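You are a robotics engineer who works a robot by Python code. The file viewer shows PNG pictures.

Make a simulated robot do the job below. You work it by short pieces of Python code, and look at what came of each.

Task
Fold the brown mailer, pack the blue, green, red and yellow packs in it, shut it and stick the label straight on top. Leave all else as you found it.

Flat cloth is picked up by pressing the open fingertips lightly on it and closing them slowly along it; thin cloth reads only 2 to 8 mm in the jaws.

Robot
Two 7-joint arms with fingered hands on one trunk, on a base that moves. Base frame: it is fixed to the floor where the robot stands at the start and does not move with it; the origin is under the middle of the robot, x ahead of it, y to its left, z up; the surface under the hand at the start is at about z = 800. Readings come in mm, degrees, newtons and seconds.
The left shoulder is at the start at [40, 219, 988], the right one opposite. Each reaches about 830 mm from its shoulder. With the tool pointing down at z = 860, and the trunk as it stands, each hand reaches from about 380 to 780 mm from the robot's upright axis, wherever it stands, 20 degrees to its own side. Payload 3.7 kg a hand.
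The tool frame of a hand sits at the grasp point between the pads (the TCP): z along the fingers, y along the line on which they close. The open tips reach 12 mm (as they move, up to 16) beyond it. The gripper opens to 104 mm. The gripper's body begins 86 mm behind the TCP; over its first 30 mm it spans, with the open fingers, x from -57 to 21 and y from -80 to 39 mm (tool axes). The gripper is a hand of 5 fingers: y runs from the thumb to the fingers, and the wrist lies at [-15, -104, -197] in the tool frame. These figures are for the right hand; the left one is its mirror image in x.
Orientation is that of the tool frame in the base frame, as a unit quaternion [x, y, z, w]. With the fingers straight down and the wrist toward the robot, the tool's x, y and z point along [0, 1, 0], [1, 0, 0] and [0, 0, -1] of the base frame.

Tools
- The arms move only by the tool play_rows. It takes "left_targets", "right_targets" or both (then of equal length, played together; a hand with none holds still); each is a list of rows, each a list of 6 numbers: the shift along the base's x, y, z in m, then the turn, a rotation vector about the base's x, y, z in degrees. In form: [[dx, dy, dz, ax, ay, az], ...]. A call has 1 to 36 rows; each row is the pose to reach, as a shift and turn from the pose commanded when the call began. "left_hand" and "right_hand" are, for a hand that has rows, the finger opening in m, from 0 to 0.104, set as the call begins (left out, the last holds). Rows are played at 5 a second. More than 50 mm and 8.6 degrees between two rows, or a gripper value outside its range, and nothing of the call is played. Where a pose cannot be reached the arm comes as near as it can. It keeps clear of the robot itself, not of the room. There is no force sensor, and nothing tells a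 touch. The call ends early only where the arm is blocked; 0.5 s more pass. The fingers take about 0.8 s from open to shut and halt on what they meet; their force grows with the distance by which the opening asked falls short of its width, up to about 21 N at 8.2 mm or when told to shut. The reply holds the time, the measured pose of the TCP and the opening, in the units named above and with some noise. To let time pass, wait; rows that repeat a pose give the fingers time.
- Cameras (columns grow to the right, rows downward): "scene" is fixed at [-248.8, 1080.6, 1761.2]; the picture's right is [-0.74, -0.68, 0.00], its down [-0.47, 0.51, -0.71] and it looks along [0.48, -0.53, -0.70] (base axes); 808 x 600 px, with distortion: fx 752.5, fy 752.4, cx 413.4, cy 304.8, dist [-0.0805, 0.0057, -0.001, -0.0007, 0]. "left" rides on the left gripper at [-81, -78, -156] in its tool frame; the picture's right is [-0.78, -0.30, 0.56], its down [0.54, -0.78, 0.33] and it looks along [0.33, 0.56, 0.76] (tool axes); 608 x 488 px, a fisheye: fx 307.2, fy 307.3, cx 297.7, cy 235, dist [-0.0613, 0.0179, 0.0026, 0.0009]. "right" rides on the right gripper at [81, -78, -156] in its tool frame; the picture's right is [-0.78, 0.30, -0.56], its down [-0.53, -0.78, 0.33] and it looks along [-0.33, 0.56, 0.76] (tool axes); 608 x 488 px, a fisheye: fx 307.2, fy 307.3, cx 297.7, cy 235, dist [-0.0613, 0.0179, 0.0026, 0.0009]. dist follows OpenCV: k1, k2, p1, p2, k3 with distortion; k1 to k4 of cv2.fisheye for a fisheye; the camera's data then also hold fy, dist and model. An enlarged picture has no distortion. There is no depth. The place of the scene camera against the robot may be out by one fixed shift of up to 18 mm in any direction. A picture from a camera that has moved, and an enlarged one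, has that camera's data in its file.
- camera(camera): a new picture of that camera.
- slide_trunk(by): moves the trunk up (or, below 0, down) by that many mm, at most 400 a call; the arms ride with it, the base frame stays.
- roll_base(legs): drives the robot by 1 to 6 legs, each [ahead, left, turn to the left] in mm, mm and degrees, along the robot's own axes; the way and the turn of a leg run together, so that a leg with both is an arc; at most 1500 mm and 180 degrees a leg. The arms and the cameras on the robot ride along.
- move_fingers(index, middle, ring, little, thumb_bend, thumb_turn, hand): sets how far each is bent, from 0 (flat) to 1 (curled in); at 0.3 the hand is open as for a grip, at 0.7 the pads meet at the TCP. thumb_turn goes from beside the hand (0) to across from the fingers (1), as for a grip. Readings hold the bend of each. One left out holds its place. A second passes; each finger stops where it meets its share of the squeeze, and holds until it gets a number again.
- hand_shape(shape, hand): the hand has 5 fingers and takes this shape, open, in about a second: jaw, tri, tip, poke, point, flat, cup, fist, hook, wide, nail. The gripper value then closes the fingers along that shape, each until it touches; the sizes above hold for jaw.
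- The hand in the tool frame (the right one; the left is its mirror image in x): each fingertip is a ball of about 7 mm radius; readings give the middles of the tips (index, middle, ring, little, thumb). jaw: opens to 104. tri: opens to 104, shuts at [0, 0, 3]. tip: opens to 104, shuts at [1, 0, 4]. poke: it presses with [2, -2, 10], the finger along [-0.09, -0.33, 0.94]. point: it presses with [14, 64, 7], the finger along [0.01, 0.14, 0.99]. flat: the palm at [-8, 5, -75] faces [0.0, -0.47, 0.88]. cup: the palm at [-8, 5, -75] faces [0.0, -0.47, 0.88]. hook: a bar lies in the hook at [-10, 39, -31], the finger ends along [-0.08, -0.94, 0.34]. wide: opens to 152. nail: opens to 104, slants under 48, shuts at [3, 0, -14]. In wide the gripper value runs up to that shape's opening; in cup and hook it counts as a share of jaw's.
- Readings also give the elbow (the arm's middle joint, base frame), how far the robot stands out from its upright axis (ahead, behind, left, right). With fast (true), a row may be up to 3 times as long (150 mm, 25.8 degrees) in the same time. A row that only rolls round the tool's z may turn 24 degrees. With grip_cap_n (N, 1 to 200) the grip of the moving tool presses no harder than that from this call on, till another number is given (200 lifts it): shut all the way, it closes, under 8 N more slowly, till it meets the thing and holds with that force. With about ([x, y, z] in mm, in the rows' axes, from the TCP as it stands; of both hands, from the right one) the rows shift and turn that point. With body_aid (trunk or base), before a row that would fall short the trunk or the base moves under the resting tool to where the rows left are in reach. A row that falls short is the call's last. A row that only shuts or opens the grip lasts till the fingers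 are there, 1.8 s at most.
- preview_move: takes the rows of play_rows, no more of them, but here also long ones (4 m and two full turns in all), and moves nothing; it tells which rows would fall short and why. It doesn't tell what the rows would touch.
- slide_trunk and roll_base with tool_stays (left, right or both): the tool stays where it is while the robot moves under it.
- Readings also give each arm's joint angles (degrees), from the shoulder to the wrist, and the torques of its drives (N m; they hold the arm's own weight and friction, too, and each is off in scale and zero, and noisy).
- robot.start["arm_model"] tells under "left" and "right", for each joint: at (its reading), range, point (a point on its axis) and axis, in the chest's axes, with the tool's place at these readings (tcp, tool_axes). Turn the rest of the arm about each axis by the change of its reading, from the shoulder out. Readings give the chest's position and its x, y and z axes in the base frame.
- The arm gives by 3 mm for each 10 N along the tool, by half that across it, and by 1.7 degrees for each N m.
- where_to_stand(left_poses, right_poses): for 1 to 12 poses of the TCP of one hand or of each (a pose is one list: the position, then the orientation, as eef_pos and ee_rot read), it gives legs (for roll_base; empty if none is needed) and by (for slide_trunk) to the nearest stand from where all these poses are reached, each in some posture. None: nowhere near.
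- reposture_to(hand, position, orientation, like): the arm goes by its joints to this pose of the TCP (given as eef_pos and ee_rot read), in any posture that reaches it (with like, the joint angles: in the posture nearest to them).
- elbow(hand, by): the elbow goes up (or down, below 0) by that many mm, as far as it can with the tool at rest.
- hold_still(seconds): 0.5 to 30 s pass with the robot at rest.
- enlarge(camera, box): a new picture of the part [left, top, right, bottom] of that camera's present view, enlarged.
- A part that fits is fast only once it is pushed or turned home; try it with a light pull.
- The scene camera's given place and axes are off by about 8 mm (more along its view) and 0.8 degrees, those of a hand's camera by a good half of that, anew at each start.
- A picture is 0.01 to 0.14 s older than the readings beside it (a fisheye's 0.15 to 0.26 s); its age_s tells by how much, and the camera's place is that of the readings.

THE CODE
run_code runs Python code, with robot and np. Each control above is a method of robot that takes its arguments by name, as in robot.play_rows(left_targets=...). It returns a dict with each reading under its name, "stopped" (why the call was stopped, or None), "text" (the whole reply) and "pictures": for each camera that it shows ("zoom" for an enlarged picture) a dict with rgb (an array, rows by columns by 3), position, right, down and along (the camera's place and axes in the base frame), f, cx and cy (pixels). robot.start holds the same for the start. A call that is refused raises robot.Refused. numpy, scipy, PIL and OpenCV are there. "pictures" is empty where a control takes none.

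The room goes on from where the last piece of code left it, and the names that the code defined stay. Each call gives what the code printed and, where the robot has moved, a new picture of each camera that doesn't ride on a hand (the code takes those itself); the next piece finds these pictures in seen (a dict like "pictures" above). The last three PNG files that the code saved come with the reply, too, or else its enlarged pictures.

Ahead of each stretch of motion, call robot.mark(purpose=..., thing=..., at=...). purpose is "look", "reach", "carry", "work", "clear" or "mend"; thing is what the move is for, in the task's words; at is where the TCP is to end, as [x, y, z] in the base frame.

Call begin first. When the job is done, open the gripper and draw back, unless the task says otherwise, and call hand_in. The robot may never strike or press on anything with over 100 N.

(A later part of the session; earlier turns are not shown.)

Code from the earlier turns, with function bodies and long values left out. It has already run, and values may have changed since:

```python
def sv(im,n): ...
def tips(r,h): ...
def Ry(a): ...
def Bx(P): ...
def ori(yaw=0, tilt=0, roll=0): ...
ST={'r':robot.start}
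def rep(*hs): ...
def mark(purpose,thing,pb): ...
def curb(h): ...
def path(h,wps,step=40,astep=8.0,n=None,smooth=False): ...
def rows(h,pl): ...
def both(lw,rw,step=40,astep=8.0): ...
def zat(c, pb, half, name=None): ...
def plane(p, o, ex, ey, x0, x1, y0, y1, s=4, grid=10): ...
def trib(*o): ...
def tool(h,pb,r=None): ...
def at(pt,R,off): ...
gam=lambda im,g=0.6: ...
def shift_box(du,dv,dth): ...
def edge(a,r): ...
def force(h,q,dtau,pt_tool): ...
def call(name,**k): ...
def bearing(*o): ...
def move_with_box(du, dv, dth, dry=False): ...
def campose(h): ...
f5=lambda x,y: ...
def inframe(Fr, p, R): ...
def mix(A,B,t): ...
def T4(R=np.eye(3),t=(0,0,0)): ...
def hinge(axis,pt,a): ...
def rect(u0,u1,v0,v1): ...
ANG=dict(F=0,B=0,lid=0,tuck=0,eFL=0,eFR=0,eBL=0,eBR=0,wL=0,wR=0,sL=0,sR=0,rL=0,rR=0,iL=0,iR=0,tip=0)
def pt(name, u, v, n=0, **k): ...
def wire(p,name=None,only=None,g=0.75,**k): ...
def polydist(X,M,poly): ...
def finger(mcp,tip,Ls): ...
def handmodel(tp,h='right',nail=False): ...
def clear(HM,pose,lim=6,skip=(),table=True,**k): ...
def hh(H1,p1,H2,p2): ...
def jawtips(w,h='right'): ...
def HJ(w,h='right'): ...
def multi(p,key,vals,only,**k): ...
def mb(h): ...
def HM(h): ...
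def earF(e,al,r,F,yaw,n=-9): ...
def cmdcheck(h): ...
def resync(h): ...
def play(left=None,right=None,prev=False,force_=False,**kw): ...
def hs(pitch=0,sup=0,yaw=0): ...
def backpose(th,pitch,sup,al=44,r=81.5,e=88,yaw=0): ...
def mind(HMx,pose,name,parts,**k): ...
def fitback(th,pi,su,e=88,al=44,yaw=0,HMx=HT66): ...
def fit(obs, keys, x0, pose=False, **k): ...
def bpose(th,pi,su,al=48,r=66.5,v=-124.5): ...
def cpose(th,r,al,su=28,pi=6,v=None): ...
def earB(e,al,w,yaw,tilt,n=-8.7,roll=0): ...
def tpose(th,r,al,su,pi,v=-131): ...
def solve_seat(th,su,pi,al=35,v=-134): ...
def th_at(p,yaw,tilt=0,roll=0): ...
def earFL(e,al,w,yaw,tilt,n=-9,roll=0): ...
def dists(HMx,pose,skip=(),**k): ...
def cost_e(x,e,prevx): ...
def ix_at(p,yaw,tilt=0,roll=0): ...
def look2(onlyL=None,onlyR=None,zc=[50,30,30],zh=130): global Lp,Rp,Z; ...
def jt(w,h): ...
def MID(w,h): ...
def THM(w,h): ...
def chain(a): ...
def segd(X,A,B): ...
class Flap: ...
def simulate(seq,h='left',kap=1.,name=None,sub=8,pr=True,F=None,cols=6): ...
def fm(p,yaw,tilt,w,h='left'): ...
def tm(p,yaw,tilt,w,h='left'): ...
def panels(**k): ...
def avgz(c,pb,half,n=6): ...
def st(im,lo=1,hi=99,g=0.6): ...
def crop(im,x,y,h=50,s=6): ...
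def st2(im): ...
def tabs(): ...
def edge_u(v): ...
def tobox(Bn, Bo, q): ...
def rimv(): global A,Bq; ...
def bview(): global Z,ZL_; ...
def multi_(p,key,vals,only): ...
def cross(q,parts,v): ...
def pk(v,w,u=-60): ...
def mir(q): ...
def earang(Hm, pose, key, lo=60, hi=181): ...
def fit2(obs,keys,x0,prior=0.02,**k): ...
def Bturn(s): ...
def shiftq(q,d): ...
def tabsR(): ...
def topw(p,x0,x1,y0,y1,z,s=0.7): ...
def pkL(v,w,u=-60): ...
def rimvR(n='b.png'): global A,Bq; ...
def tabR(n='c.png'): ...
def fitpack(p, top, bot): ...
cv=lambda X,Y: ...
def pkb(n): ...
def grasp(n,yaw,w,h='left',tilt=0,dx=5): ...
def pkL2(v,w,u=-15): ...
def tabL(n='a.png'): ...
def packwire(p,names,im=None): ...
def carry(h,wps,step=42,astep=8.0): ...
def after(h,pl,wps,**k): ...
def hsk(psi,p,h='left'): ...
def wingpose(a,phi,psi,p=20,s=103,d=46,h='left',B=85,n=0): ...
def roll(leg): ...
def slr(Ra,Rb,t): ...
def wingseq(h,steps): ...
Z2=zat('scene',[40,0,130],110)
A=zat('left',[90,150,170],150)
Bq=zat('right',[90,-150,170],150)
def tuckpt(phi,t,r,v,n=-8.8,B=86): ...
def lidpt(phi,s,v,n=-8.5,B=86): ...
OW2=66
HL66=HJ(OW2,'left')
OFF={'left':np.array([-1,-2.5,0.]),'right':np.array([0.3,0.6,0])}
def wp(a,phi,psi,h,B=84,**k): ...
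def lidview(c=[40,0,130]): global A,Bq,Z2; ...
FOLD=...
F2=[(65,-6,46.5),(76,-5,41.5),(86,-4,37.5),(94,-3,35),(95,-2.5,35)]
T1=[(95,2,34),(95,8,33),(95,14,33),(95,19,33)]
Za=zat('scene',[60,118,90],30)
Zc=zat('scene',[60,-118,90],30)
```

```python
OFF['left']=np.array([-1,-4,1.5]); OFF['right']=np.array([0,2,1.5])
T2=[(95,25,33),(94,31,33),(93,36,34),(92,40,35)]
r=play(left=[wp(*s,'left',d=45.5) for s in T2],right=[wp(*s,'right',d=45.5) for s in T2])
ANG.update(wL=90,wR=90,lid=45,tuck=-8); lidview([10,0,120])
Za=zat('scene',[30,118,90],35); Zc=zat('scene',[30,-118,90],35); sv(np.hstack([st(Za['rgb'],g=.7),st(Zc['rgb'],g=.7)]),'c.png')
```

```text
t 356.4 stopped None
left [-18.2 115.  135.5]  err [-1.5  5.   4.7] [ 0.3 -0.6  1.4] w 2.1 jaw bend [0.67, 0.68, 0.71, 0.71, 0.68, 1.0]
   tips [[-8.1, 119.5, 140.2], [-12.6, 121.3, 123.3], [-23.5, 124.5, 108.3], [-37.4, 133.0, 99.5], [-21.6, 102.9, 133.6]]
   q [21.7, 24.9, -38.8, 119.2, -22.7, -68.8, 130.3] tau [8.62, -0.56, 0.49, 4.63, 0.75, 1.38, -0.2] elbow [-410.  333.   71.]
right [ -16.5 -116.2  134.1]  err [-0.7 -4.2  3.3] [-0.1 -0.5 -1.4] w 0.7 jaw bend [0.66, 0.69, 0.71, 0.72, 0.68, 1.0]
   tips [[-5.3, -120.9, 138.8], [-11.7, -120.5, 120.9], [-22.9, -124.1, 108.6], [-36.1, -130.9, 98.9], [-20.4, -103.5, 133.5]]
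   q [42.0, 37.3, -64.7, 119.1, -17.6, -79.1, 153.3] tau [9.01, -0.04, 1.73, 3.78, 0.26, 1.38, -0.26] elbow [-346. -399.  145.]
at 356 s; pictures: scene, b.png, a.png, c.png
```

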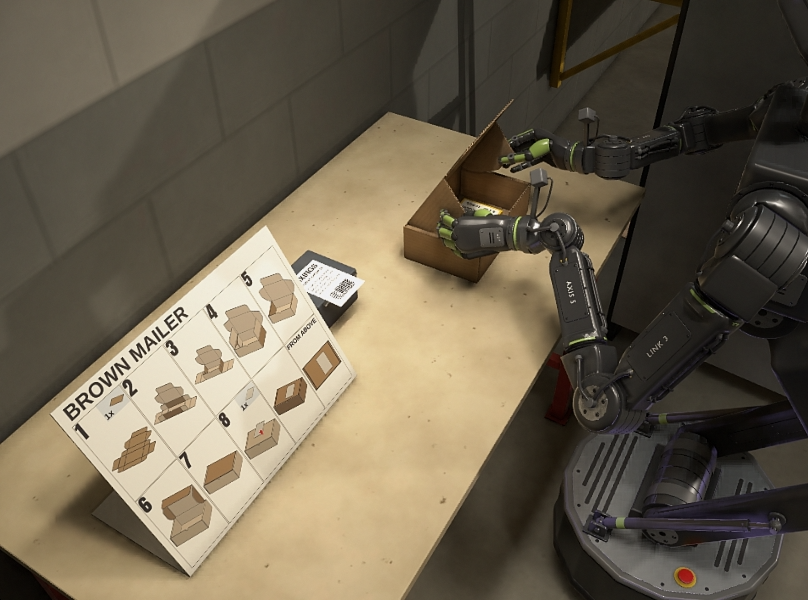

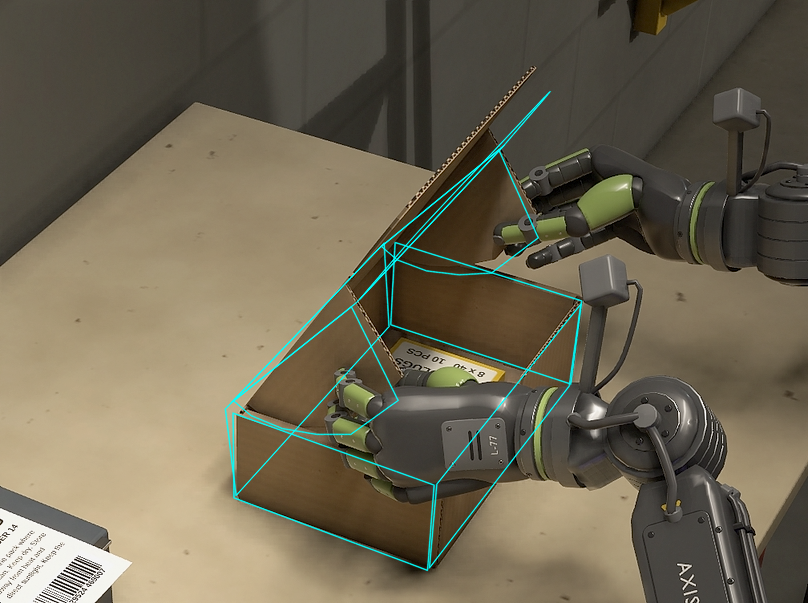

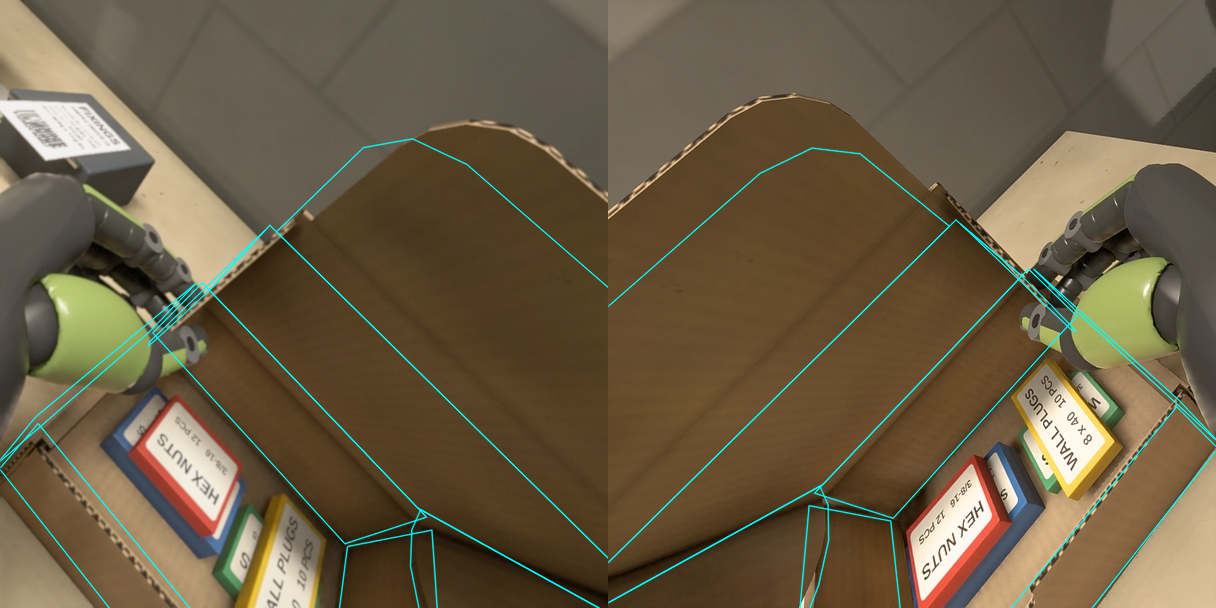

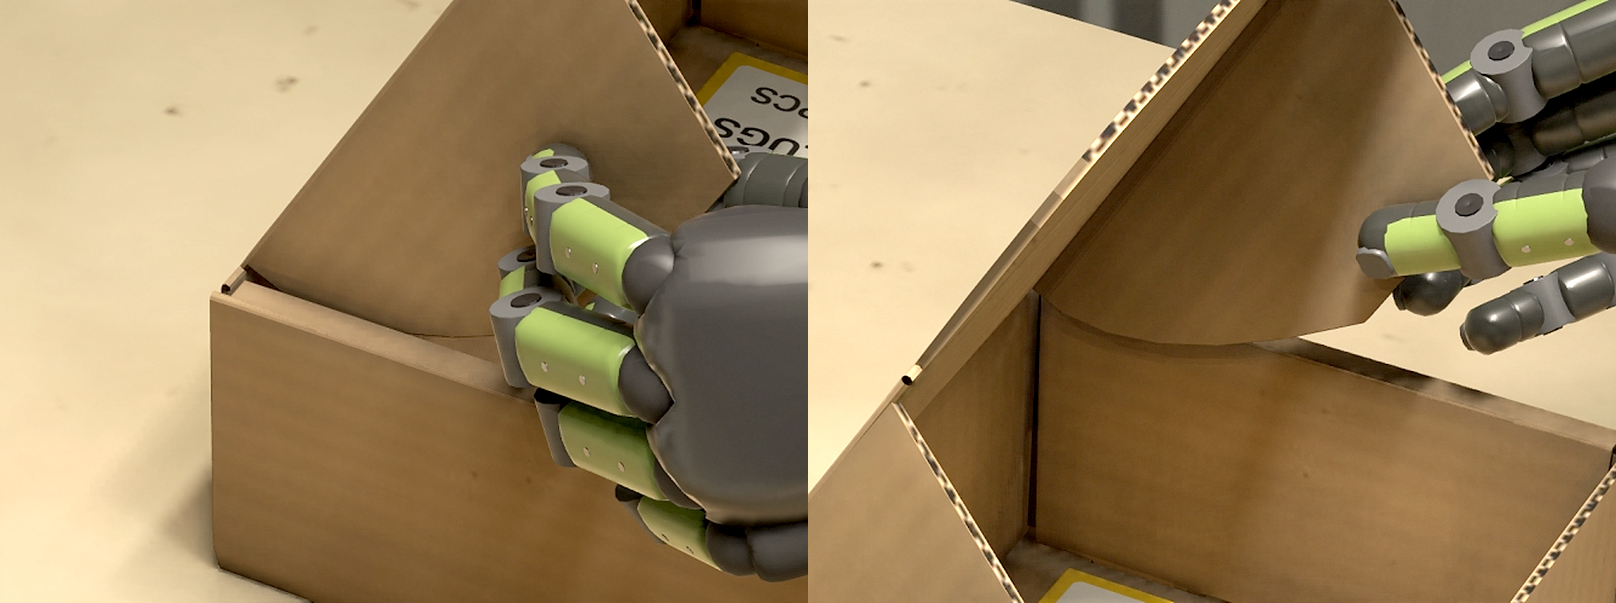

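```python
obs=[(Z2,'lid',311,114,348,282),(Z2,'lid',311,-114,489,127),(Z2,'wR',280,-183,539,214),(Z2,'wL',280,183,403,377),(Z2,'B',157,122.5,239,412),(Z2,'tuck',383,-90,535,68),(Z2,'sL',81,125.5,236,499),(Z2,'sL',-81,125.5,430,570),(Z2,'sR',-81,-204,583,300),
(A,'lid',311,114,305,214),(Bq,'lid',311,-114,329,186),(A,'tuck',383,90,500,124),(Bq,'tuck',383,-90,165,97),(A,'floor',78,-118,346,545),(Bq,'floor',78,118,284,519)]
x=fit2(obs,['B','lid','tuck','wL','wR'],[89,33,0,90,90])
shift_box(*x[-3:]); ANG.update(B=x[0],lid=x[1],tuck=x[2],wL=x[3],wR=x[4]); print('phi',x[0]+x[1]-90); rep()
def sd(P,key='wL'):
    M=panels()[key][0]; q=np.linalg.inv(M)@[*P,1]; return (q[0]-157).round(),(abs(q[1])-114).round(),(q[2]-1.5).round(1)
for h,k in (('left','wL'),('right','wR')): print([sd(Bx(t),k) for t in tips(ST['r'],h)])
lidview([10,0,120])
```

```text
{'B': 87.7, 'lid': 33.6, 'tuck': -1.8, 'wL': 90.0, 'wR': 90.1, 'du': -2.5, 'dv': -3.1, 'dth': 0.8} [  0.4  -0.8   2.9  -2.1   0.1   0.1  -0.2  -0.1  -1.1  -0.9  -1.7   2.8
   1.6  -1.4   5.1  -0.6   2.4  -1.3  -2.7  -3.6  -0.7   2.5   9.    1.2
 -16.3   8.7  -4.9  -1.9   8.3  -1.   -0.1  -0.1   0. ]
{'c': array([479.39098033,  92.22831192, 800.        ]), 'th': np.float64(13.391275316065004)}
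phi 31.33129870034759
t 356.4 stopped None
left [-14.  118.3 135.5]  err [-1.4  5.   4.7] [ 0.3 -0.6  1.4] w 2.1 jaw bend [0.67, 0.68, 0.71, 0.71, 0.68, 1.0]
   tips [[-3.8, 122.7, 140.2], [-8.3, 124.5, 123.3], [-19.1, 127.9, 108.3], [-32.9, 136.6, 99.5], [-17.5, 106.2, 133.6]]
   q [21.7, 24.9, -38.8, 119.2, -22.7, -68.8, 130.3] tau [8.62, -0.56, 0.49, 4.63, 0.75, 1.38, -0.2] elbow [-403.  342.   71.]
right [ -15.7 -112.9  134.1]  err [-0.8 -4.1  3.3] [-0.2 -0.5 -1.4] w 0.7 jaw bend [0.66, 0.69, 0.71, 0.72, 0.68, 1.0]
   tips [[-4.5, -117.7, 138.8], [-10.9, -117.3, 120.9], [-22.2, -120.7, 108.6], [-35.4, -127.3, 98.9], [-19.4, -100.2, 133.5]]
   q [42.0, 37.3, -64.7, 119.1, -17.6, -79.1, 153.3] tau [9.01, -0.04, 1.73, 3.78, 0.26, 1.38, -0.26] elbow [-350. -391.  145.]
[(np.float64(97.0), np.float64(42.0), np.float64(-8.7)), (np.float64(85.0), np.float64(55.0), np.float64(-10.5)), (np.float64(78.0), np.float64(72.0), np.float64(-13.8)), (np.float64(78.0), np.float64(88.0), np.float64(-22.5)), (np.float64(99.0), np.float64(57.0), np.float64(7.8))]
[(np.float64(96.0), np.float64(43.0), np.float64(-3.8)), (np.float64(84.0), np.float64(58.0), np.float64(-3.4)), (np.float64(80.0), np.float64(74.0), np.float64(-6.8)), (np.float64(78.0), np.float64(90.0), np.float64(-13.4)), (np.float64(100.0), np.float64(59.0), np.float64(13.8))]
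at 356 s; pictures: b.png, a.png
```

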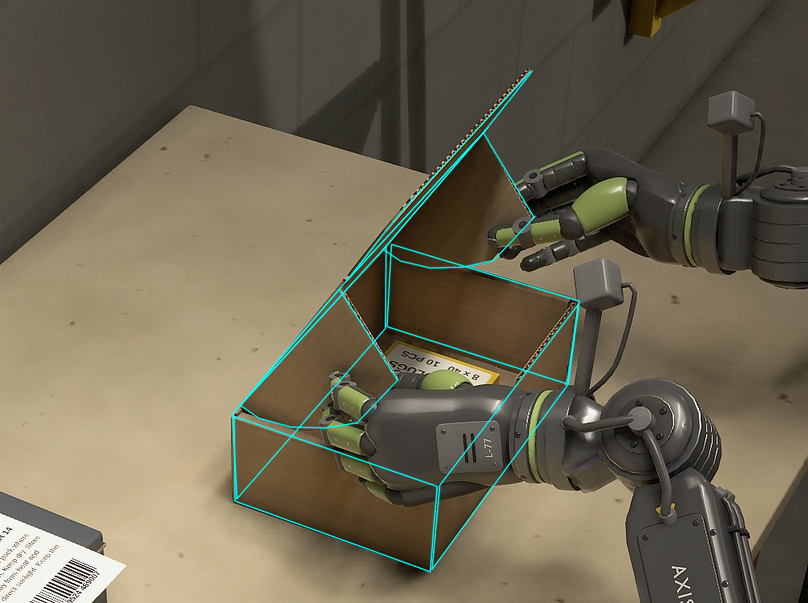

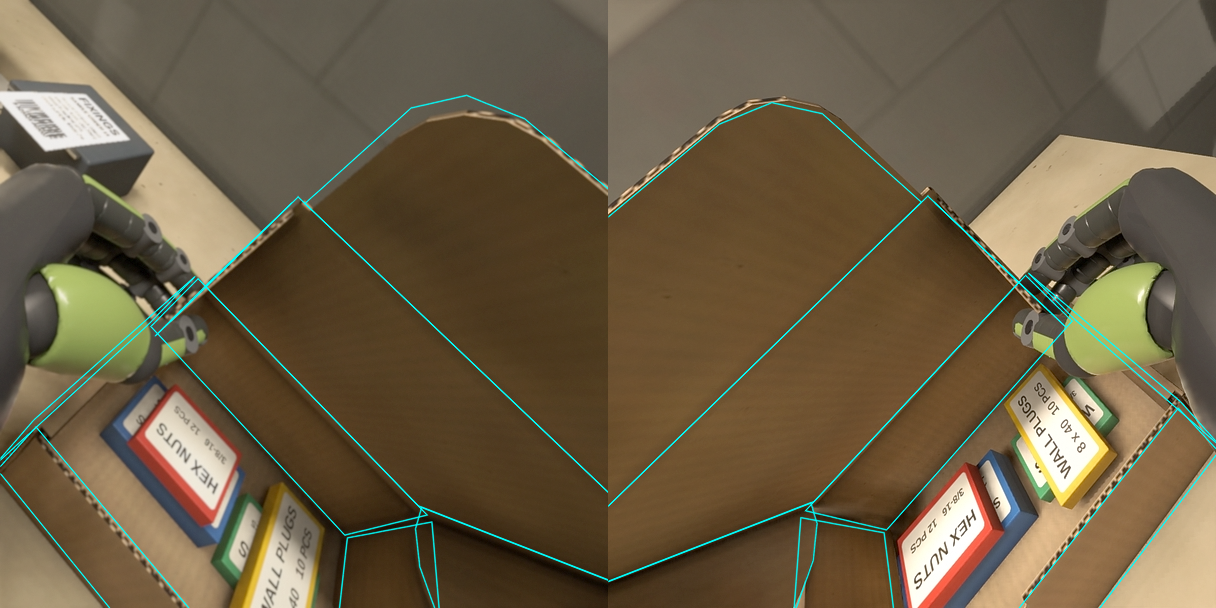

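```python
shift_box(0,1,0)
HG=pt('B',157,0)
def hingerot(P,dphi): return HG*[1,0,1]+Ry(-dphi)@(P-HG*[1,0,1])
pl,Rl=curb('left'); pr,Rr=curb('right'); print(HG,hingerot(pl,6))
la=[(hingerot(pl,a)+[0,0.7*a/3,0.6*a/3],Rl) for a in (3,6)]; ra=[(hingerot(pr,a)+[0,-0.5*a/3,0.6*a/3],Rr) for a in (3,6)]
r=play(left=la,right=ra)
ANG.update(B=88,lid=38.5,tuck=-2)
Z2=zat('scene',[10,0,120],110); wire(Z2,'b.png',only=['F','B','lid','tuck','wL','wR','sL','sR'])
def tuckpt(phi,t,r,v,n=-8.8,B=88): return pt('tuck',311+r,v,n,B=B,lid=phi+90-B,tuck=t)
def thpose(phi,t,r_,tilt,v=0,yaw=-8,w=OW2): return at(tuckpt(phi,t,r_,v),ori(yaw,tilt),THM(w,'left'))
pl,Rl=curb('left'); Pt=thpose(36.5,-20,52,28)
lb=[(pl+[0,2,1],Rl),(pl+[-6,4,4],Rl)]
lb=after('left',lb,[(pl+[-36,14,14],Rl),((-78,165,180),slr(Rl,Pt[1],.22)),((-62,150,262),slr(Rl,Pt[1],.55)),((-15,70,308),slr(Rl,Pt[1],.86)),(Pt[0]+[0,12,22],Pt[1]),Pt])
for q in lb: print(q[0].round(),clear(HL66,q,lim=12),hh(HL66,q,HM('right'),mb('right')))
TK=[(36.5,t,r_,tl) for t,r_,tl in ((-5,52,28),(8,52,27),(22,52,24),(36,52,21),(50,52,17),(64,51,13),(78,50,9))]
play(left=lb+[thpose(*s) for s in TK],prev=True); print(len(lb))
```

```text
{'c': array([479.15938056,  93.20112308, 800.        ]), 'th': np.float64(13.391275316065004)}
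[82.59011107  0.         78.93837042] [-17.46848843 112.32269547 120.54401353]
t 357.2 stopped None
left [-17.2 116.2 126.6]  err [0.3 2.5 4.9] [ 0.4 -0.8  1.3] w 3.0 jaw bend [0.68, 0.68, 0.71, 0.71, 0.68, 1.0]
   tips [[-6.6, 120.0, 131.2], [-11.4, 122.4, 114.4], [-22.2, 125.9, 99.4], [-36.0, 134.7, 90.6], [-21.6, 103.9, 125.5]]
   q [20.2, 25.0, -39.0, 119.2, -24.0, -67.9, 131.0] tau [8.07, 0.25, 1.46, 4.89, 0.36, 0.9, -0.14] elbow [-415.  344.   66.]
right [ -20.2 -114.3  124.6]  err [-0.5 -3.6  3.1] [-0.  -0.4 -1.2] w 1.7 jaw bend [0.67, 0.7, 0.71, 0.72, 0.67, 1.0]
   tips [[-9.6, -117.7, 128.2], [-15.4, -118.7, 111.4], [-26.7, -122.2, 99.1], [-39.9, -128.8, 89.4], [-23.5, -103.1, 124.5]]
   q [40.6, 37.5, -65.0, 119.1, -19.2, -78.5, 154.1] tau [8.98, -0.22, 1.36, 3.09, 0.46, 1.05, -0.32] elbow [-356. -393.  140.]
[-17. 116. 123.] [] th3-th2 166
[-23. 118. 126.] [] th3-th2 168
[-55. 129. 137.] [] th3-th2 182
[-68. 146. 152.] [] th3-th2 203
[-77. 162. 169.] [] cam-cam 219
[-78. 165. 188.] [] cam-cam 219
[-75. 163. 210.] [] cam-cam 215
[-71. 159. 232.] [] cam-cam 212
[-65. 153. 253.] [] cam-cam 208
[-59. 146. 269.] [] cam-cam 203
[-48. 129. 286.] [] cam-cam 190
[-34. 105. 300.] [] cam-cam 174
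[-19.  78. 308.] [] cam-cam 154
[ -1.  48. 307.] [] cam-cam 132
[ 17.  15. 301.] [] cam-cam 109
[ 19.  -5. 277.] ['tuck-th2 10', 'tuck-th3 12'] cam-cam 79
every row is in reach
left fingertips at the last pose, as now bent (base frame): [[471.0, 79.0, 996.0], [470.0, 96.0, 995.0], [463.0, 112.0, 1000.0], [459.0, 127.0, 1012.0], [449.0, 83.0, 994.0]]
16
at 357 s; pictures: scene, b.png
```

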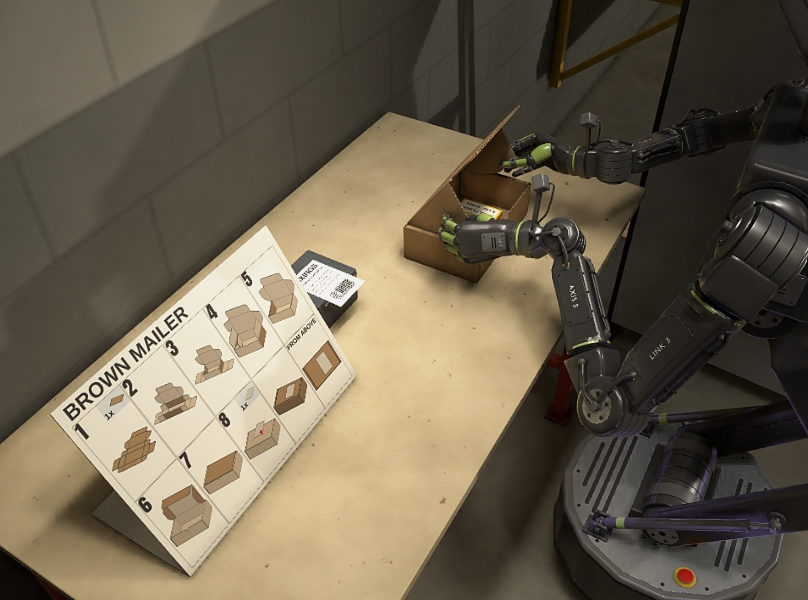

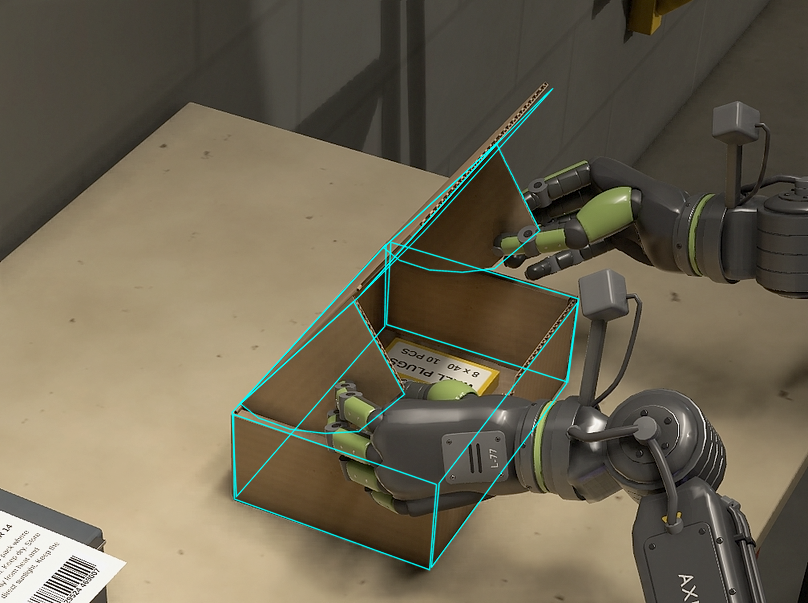

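```python
print([hh(HL66,thpose(*s),HM('right'),mb('right')) for s in TK])
mark('reach','brown mailer: tuck of the lid',Pt[0])
r=play(left=lb,lh=OW2,grip_cap_n=200); rep('right'); print(r['left_fingertips'])
ANG.update(B=88,lid=37)
on=['F','B','lid','tuck','wL','wR','sL','sR']
Z2=zat('scene',[10,0,150],120); wire(Z2,'b.png',only=on)
A=zat('left',[-10,0,200],190); Bq=zat('right',[20,20,170],200); sv(np.hstack([wire(A,only=on),wire(Bq,only=on)]),'a.png')
```

```text
['cam-cam 72', 'cam-cam 67', 'cam-cam 63', 'cam-cam 57', 'cam-cam 53', 'cam-cam 49', 'cam-cam 47']
t 360.9 stopped None
left [ 17.7  -5.7 276.4]  err [-1.2 -0.8 -0.3] [ 0.2 -0.1  0.2] w 66.3 jaw bend [0.45, 0.45, 0.45, 0.46, 0.44, 0.99]
   tips [[53.3, -16.5, 291.7], [56.6, 0.1, 292.3], [56.6, 17.3, 294.7], [52.7, 31.3, 304.4], [-16.9, -1.2, 254.9]]
   q [76.4, 16.1, -61.0, 102.3, 20.9, -87.6, 58.5] tau [16.89, -0.26, 6.58, 1.75, -1.13, 0.7, 0.08] elbow [-224.  291.  274.]
t 360.9 stopped None
right [ -19.4 -112.6  122.7]  err [ 0.4 -1.9  1.2] [-0.  -0.1 -0.8] w 1.3 jaw bend [0.7, 0.7, 0.71, 0.72, 0.67, 1.0]
   tips [[-10.1, -115.6, 126.3], [-16.3, -117.6, 109.8], [-25.2, -121.6, 97.8], [-39.2, -127.1, 87.6], [-23.0, -101.2, 121.7]]
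   q [40.4, 37.5, -65.3, 119.1, -19.2, -78.2, 154.2] tau [9.99, 1.86, 2.51, 3.08, -0.34, 0.74, -0.09] elbow [-355. -395.  141.]
[[-5.8, 39.6, 3.8], [11.1, 40.8, 3.8], [28.1, 39.8, 0.6], [41.5, 39.3, -10.6], [-0.4, -40.9, 2.5]]
at 361 s; pictures: scene, b.png, a.png
```

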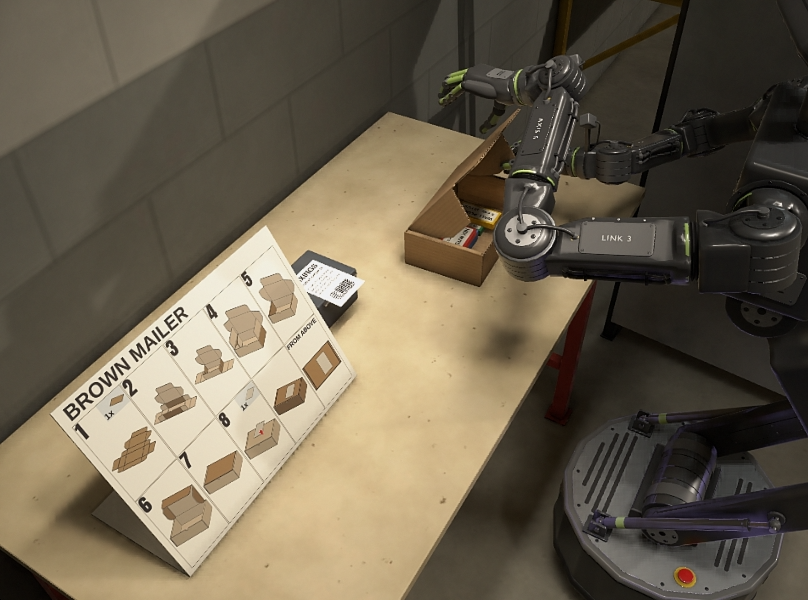

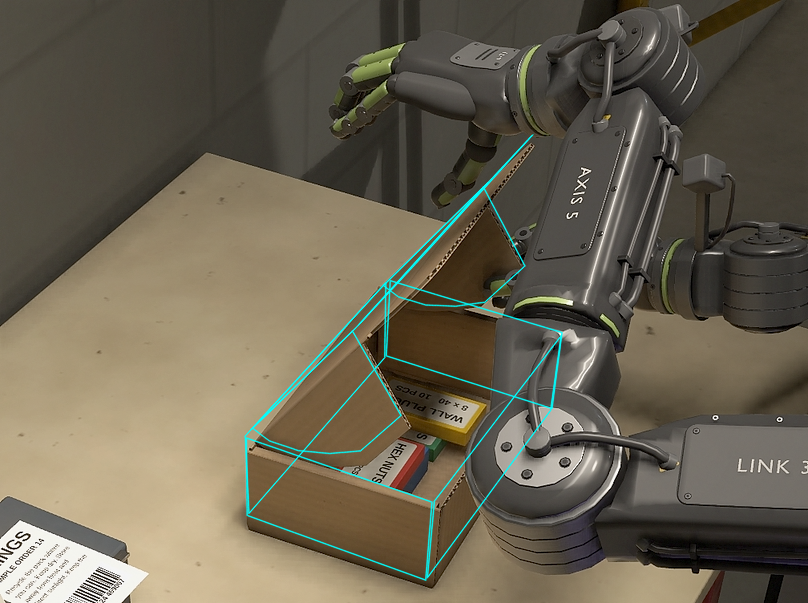

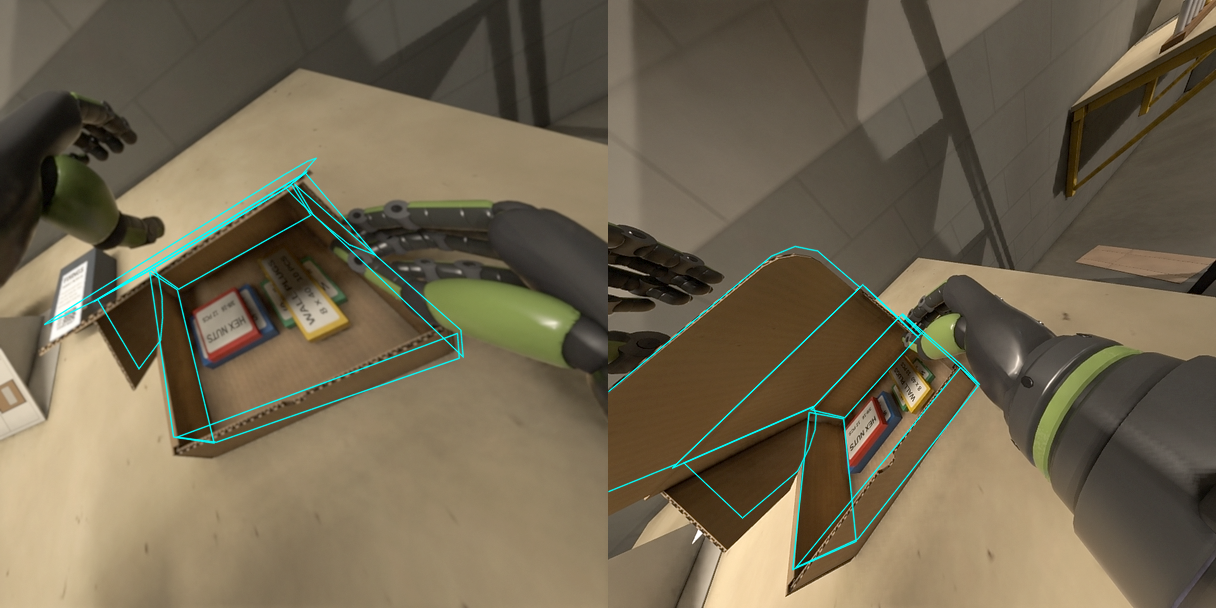

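```python
obs=[(Z2,'sL',81,125.5,247,526),(Z2,'sL',-81,125.5,425,588),(Z2,'lid',311,114,366,338),(Z2,'wL',280,183,410,427),(Z2,'B',157,122.5,251,447),(Z2,'tuck',383,-90,532,146),
(A,'sL',-81,204,174,455),(A,'wL',280,183,136,387),(A,'lid',311,114,97,322),(A,'sR',-81,-204,455,331),
(Bq,'sL',-81,204,179,594),(Bq,'wL',280,183,116,551),(Bq,'lid',311,114,57,494),(Bq,'lid',311,-114,256,286)]
x=fit2(obs,['B','lid','tuck','wL'],[88,37,0,89])
shift_box(*x[-3:]); ANG.update(B=x[0],lid=x[1],tuck=x[2],wL=x[3]); print('phi',x[0]+x[1]-90); rep()
wire(Z2,'b.png',only=on); sv(np.hstack([wire(A,only=on),wire(Bq,only=on)]),'a.png')
```

```text
{'B': 89.4, 'lid': 36.9, 'tuck': -2.4, 'wL': 83.2, 'du': -3.6, 'dv': 6.4, 'dth': 2.4} [  1.4  -1.    8.2  -1.4   2.   -0.3  -2.3   3.2  -0.3  -0.6   0.1  -0.1
  -1.3   1.5  -6.7   5.1  -9.6  -3.5   0.1   0.    0.8  -1.    5.8  -0.2
 -20.1  -0.2  -4.4   4.8  -0.1   0.1   0. ]
{'c': array([474.17244641,  98.60098662, 800.        ]), 'th': np.float64(15.782345014508051)}
phi 36.22568072045766
t 360.9 stopped None
left [ 20.8 -12.9 276.4]  err [-1.2 -0.7 -0.3] [ 0.2 -0.2  0.2] w 66.3 jaw bend [0.45, 0.45, 0.45, 0.46, 0.44, 0.99]
   tips [[55.9, -25.2, 291.7], [59.9, -8.8, 292.3], [60.6, 8.4, 294.7], [57.3, 22.5, 304.4], [-13.6, -7.1, 254.9]]
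   q [76.4, 16.1, -61.0, 102.3, 20.9, -87.6, 58.5] tau [16.89, -0.26, 6.58, 1.75, -1.13, 0.7, 0.08] elbow [-209.  294.  274.]
right [ -20.7 -118.2  122.7]  err [ 0.3 -1.9  1.2] [-0.  -0.  -0.8] w 1.3 jaw bend [0.7, 0.7, 0.71, 0.72, 0.67, 1.0]
   tips [[-11.6, -121.6, 126.3], [-17.9, -123.4, 109.8], [-26.9, -127.0, 97.8], [-41.2, -131.9, 87.6], [-23.9, -106.7, 121.7]]
   q [40.4, 37.5, -65.3, 119.1, -19.2, -78.2, 154.2] tau [9.99, 1.86, 2.51, 3.08, -0.34, 0.74, -0.09] elbow [-368. -387.  141.]
at 361 s; pictures: b.png, a.png
```

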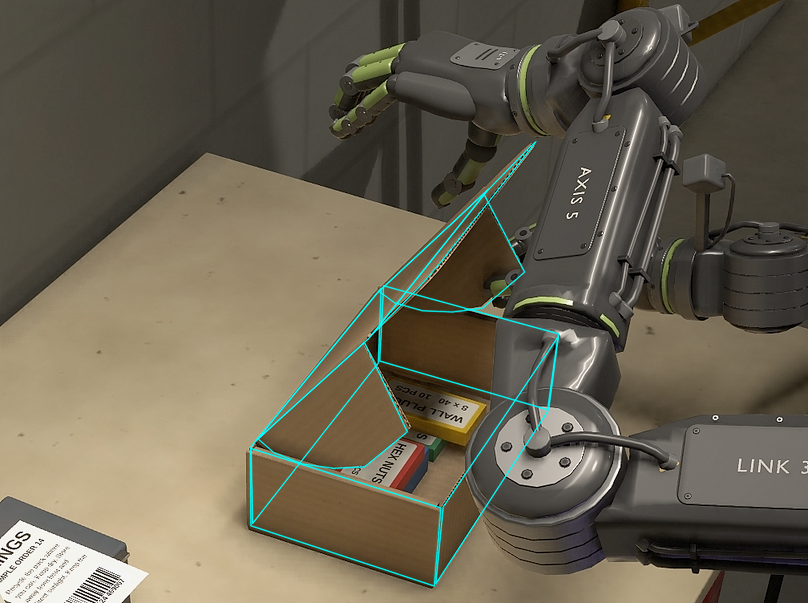

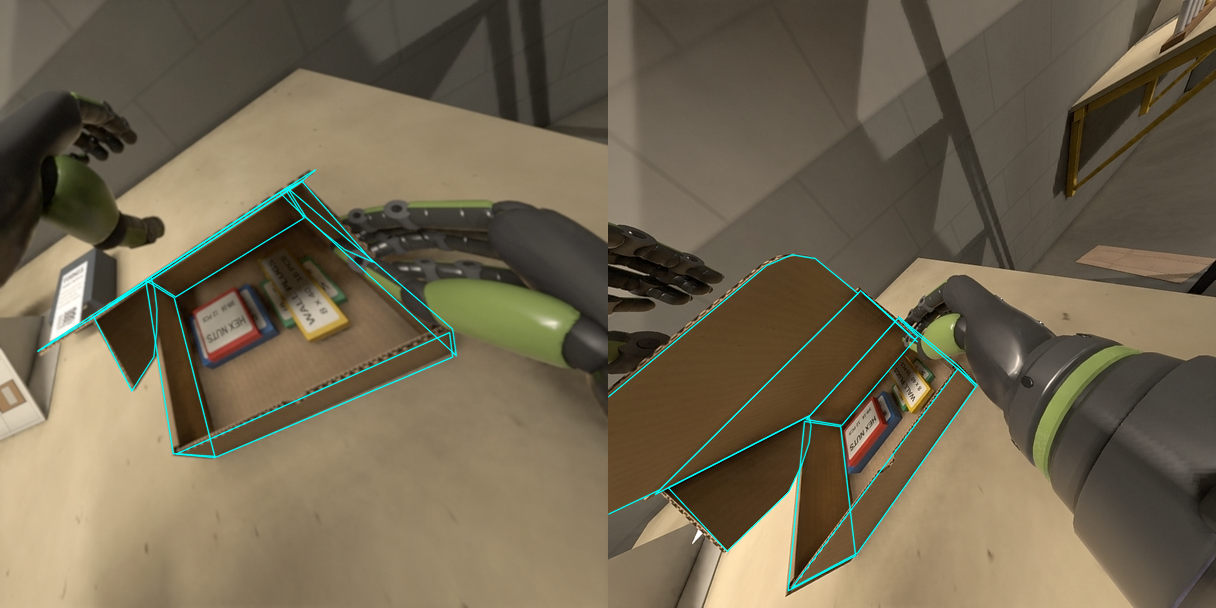

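```python
Za=avgz('scene',[35,120,88],30,3); Aa=avgz('left',[30,118,88],40,3); Ba=avgz('right',[30,118,88],35,3)
sv(st(Za['rgb'],g=.7),'c.png'); sv(np.hstack([st(Aa['rgb'],g=.6),st(Ba['rgb'],g=.6)]),'a.png')
```

```text
at 361 s; pictures: c.png, a.png
```

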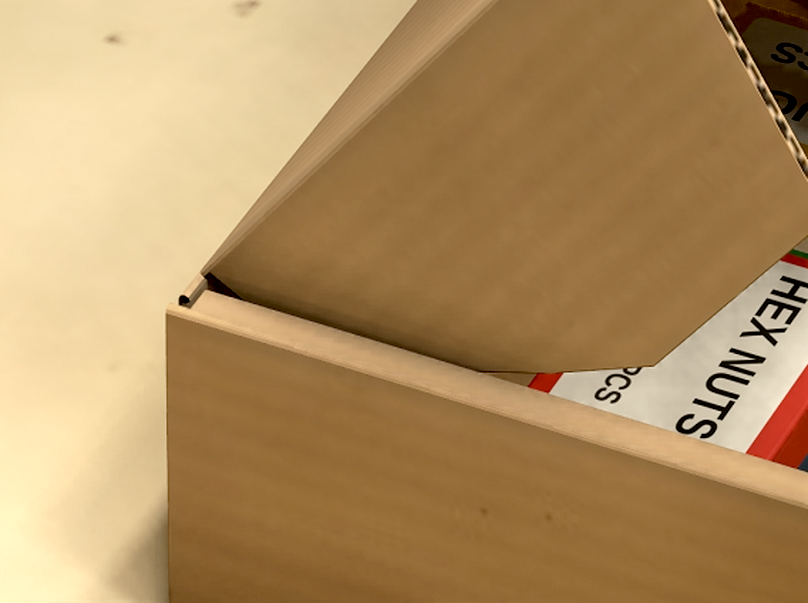

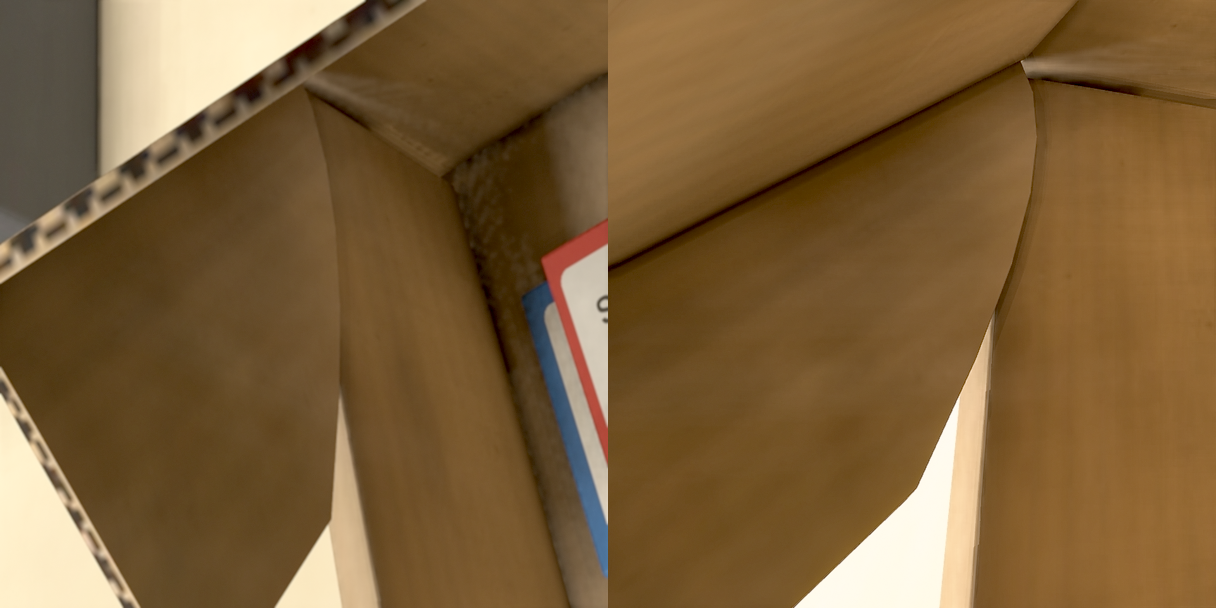

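```python
def tuckpt(phi,t,r,v,n=-8.8,B=89): return pt('tuck',311+r,v,n,B=B,lid=phi+90-B,tuck=t)
TK=[(36,t,r_,tl) for t,r_,tl in ((-8,52,28),(4,52,27),(17,52,25),(30,52,22),(43,52,19),(56,52,15),(68,51,12))]
la=[thpose(*s,v=2) for s in TK]
print([hh(HL66,q,HM('right'),mb('right')) for q in la], clear(HM('right'),mb('right'),lim=25,tuck=70,skip=('wR','sR','rR','iR','eFR','eBR')))
mark('work','brown mailer: tuck of the lid',la[-1][0])
r=play(left=la); rep('right'); print(r['left_fingertips'])
ANG.update(tuck=66)
Z2=zat('scene',[10,0,150],120); wire(Z2,'b.png',only=on)
A=zat('left',[-30,0,170],190); Bq=zat('right',[-20,20,170],200); sv(np.hstack([wire(A,only=on),wire(Bq,only=on)]),'a.png')
```

```text
['cam-cam 75', 'cam-cam 71', 'cam-cam 67', 'cam-cam 62', 'cam-cam 57', 'cam-cam 53', 'cam-cam 49'] []
t 362.8 stopped None
left [-22.5  -3.4 214.3]  err [-0.3  0.1  3.4] [-0.1  0.2  0.1] w 69.2 jaw bend [0.45, 0.45, 0.45, 0.46, 0.4, 0.99]
   tips [[15.9, -14.6, 218.7], [19.4, 2.0, 218.9], [20.1, 19.1, 221.8], [19.2, 32.8, 232.6], [-66.4, 2.8, 203.2]]
   q [73.0, 15.1, -59.8, 103.4, 30.7, -98.1, 60.0] tau [13.81, -0.69, 4.1, 1.68, -0.34, 0.2, 0.02] elbow [-214.  287.  251.]
t 362.8 stopped None
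right [ -21.7 -116.5  120.3]  err [-0.7 -0.1 -1.2] [-0.2 -0.  -0.5] w 1.3 jaw bend [0.7, 0.71, 0.71, 0.72, 0.67, 1.0]
   tips [[-13.2, -117.9, 125.4], [-19.6, -119.6, 108.9], [-29.0, -125.1, 94.5], [-42.0, -130.4, 85.2], [-26.1, -104.5, 118.0]]
   q [40.5, 37.4, -65.4, 119.1, -19.2, -78.0, 154.0] tau [14.99, 2.27, 6.8, 5.21, -1.95, 0.37, 0.19] elbow [-368. -385.  138.]
[[-5.8, 39.6, 3.8], [11.1, 40.8, 3.8], [28.1, 39.8, 0.6], [41.5, 39.3, -10.6], [0.2, -45.7, 1.7]]
at 363 s; pictures: scene, b.png, a.png
```

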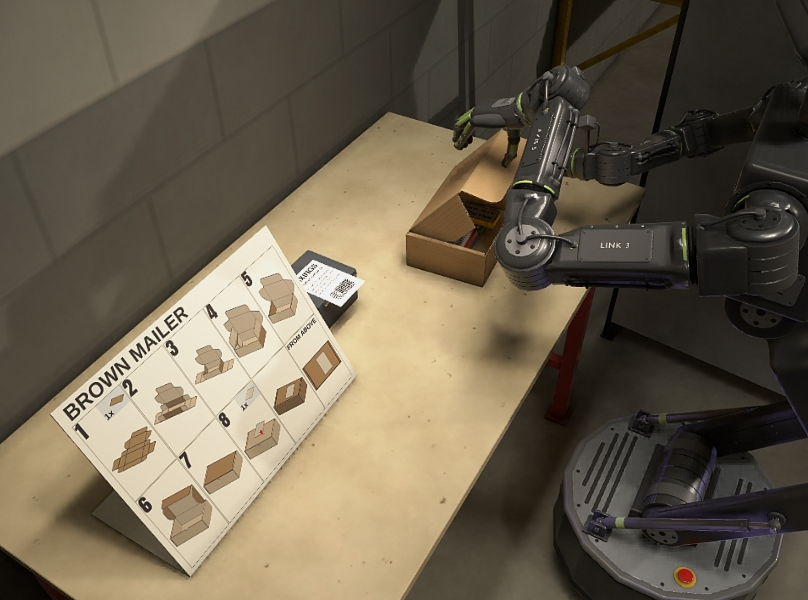

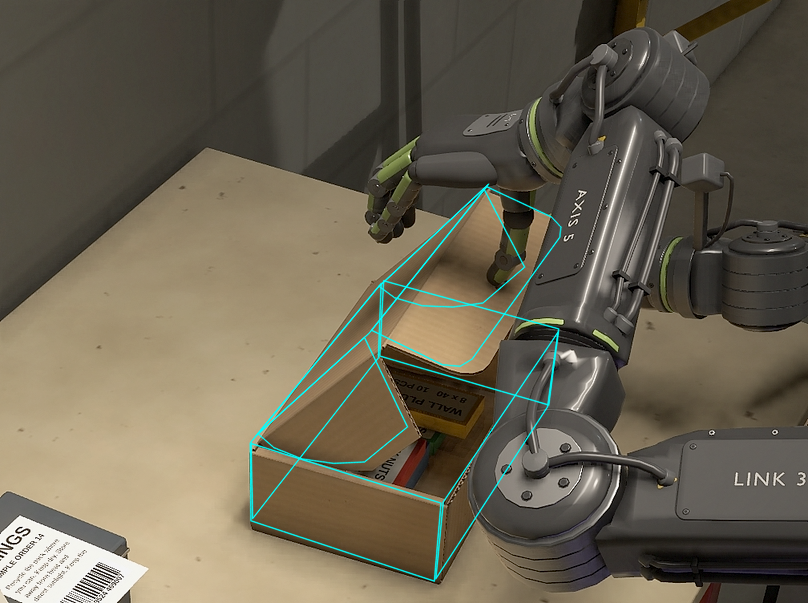

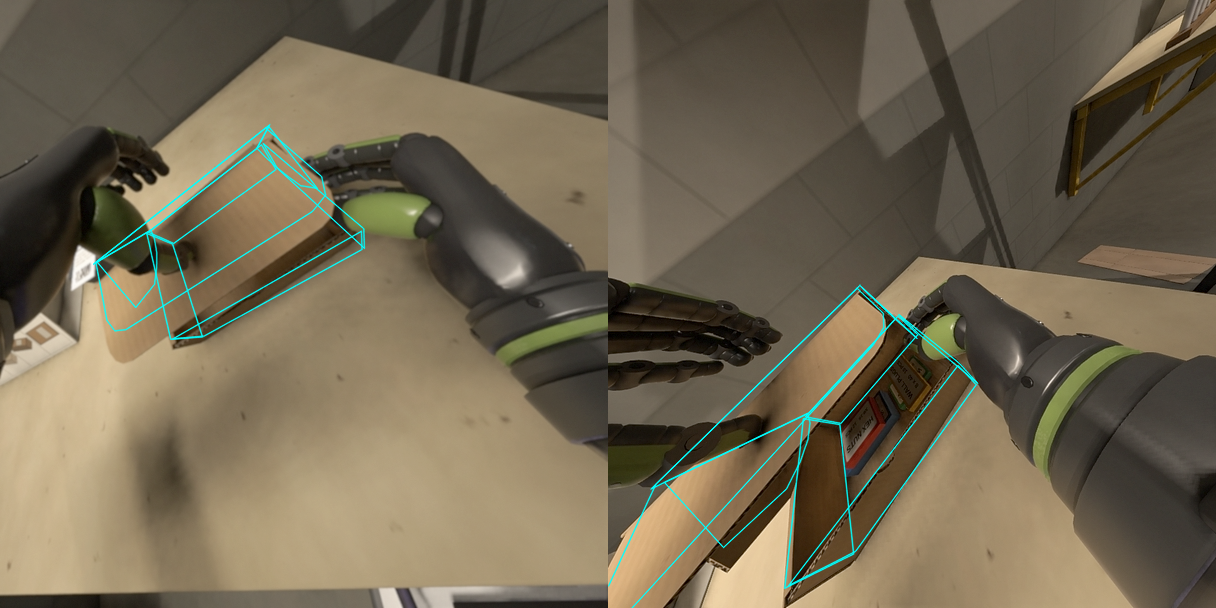

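```python
obs=[(Z2,'sL',81,125.5,251,528),(Z2,'sL',-81,125.5,437,592),(Z2,'lid',311,114,384,349),(Z2,'wL',280,183,421,440),(Z2,'B',157,122.5,256,447),(Z2,'lid',311,-114,486,190),(Z2,'tuck',383,90,485,368),
(A,'sL',-81,204,174,349),(A,'tuck',383,90,128,361),(A,'lid',311,-114,272,134),(Bq,'sL',-81,204,179,605),(Bq,'lid',311,-114,252,290),(Bq,'tuck',383,-90,276,340)]
x=fit2(obs,['B','lid','tuck','wL'],[89,39,62,86])
shift_box(*x[-3:]); ANG.update(B=x[0],lid=x[1],tuck=x[2],wL=x[3]); print('phi',x[0]+x[1]-90); rep()
wire(Z2,'b.png',only=on); sv(np.hstack([wire(A,only=on),wire(Bq,only=on)]),'a.png')
def tk(P):
    q=np.linalg.inv(panels()['tuck'][0])@[*P,1]; return (q[0]-311).round(1),q[1].round(1),(q[2]-1.5).round(1)
print('thumb on tuck',tk(Bx(tips(ST['r'],'left')[4])))
```

```text
{'B': 90.1, 'lid': 39.7, 'tuck': 57.4, 'wL': 82.7, 'du': 0.4, 'dv': 3.1, 'dth': 3.6} [  1.3   0.3   6.6  -7.5   2.3  -1.8  -0.1  -0.1  -0.2   2.4   1.3   1.7
   5.3  -4.4  -0.9  -3.7   1.7 -13.1  -2.   -2.9  -5.8  -0.    2.7   0.6
  -5.1   3.1   0.    0.1   0.1]
{'c': array([473.74079552, 101.72619616, 800.        ]), 'th': np.float64(19.37822001356541)}
phi 39.86012033229213
t 362.8 stopped None
left [-23.3  -5.1 214.3]  err [-0.3  0.1  3.4] [-0.1  0.2  0.1] w 69.2 jaw bend [0.45, 0.45, 0.45, 0.46, 0.4, 0.99]
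   tips [[14.3, -18.6, 218.7], [18.9, -2.3, 218.9], [20.6, 14.7, 221.8], [20.6, 28.4, 232.6], [-66.7, 3.9, 203.2]]
   q [73.0, 15.1, -59.8, 103.4, 30.7, -98.1, 60.0] tau [13.81, -0.69, 4.1, 1.68, -0.34, 0.2, 0.02] elbow [-196.  297.  251.]
right [ -29.6 -118.   120.3]  err [-0.7 -0.1 -1.2] [-0.2 -0.  -0.5] w 1.3 jaw bend [0.7, 0.71, 0.71, 0.72, 0.67, 1.0]
   tips [[-21.2, -119.9, 125.4], [-27.6, -121.2, 108.9], [-37.5, -126.2, 94.5], [-50.8, -130.6, 85.2], [-33.2, -105.8, 118.0]]
   q [40.5, 37.4, -65.4, 119.1, -19.2, -78.0, 154.0] tau [14.99, 2.27, 6.8, 5.21, -1.95, 0.37, 0.19] elbow [-392. -365.  138.]
thumb on tuck (np.float64(46.2), np.float64(3.9), np.float64(-12.0))
at 363 s; pictures: b.png, a.png
```

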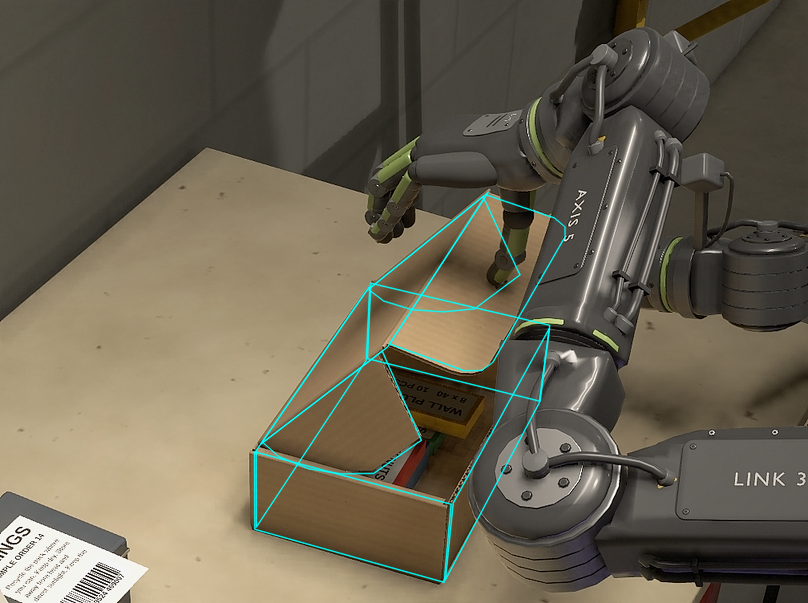

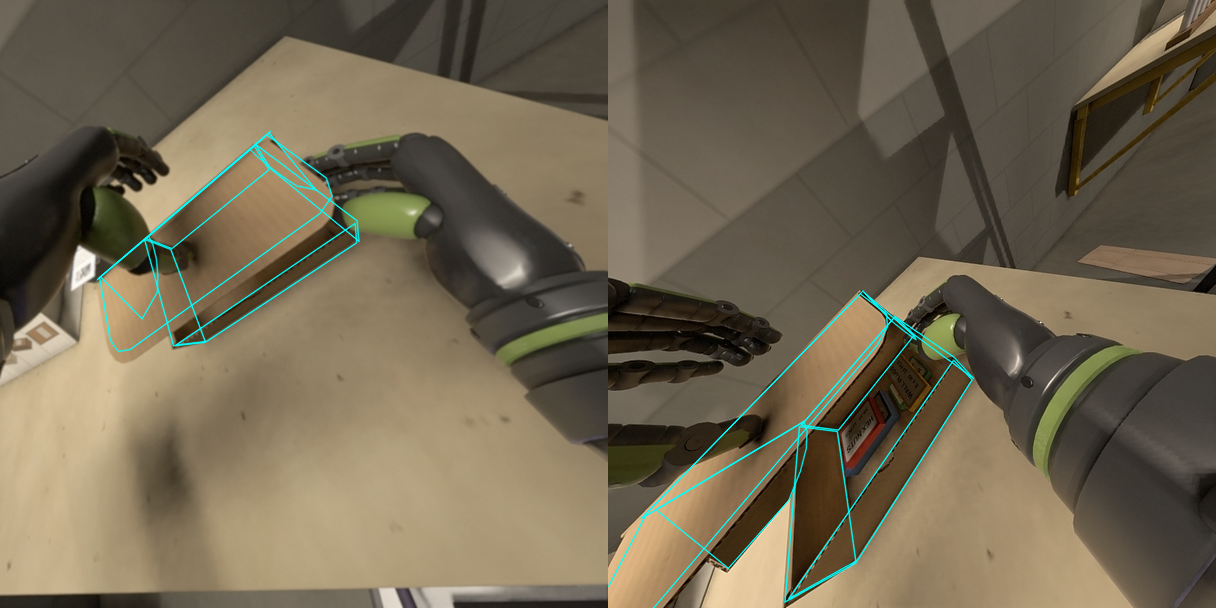

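```python
Zs=zat('scene',[0,122,50],55); wire(Zs,'b.png',only=['sL','F','wL'])
Aa=zat('left',[-80,122,50],45); Ab=zat('left',[-80,-122,50],60); Ba=zat('right',[-80,122,50],60)
sv(np.hstack([wire(p,only=['sL','F','sR']) for p in (Aa,Ab,Ba)]),'a.png')
```

```text
at 363 s; pictures: b.png, a.png
```

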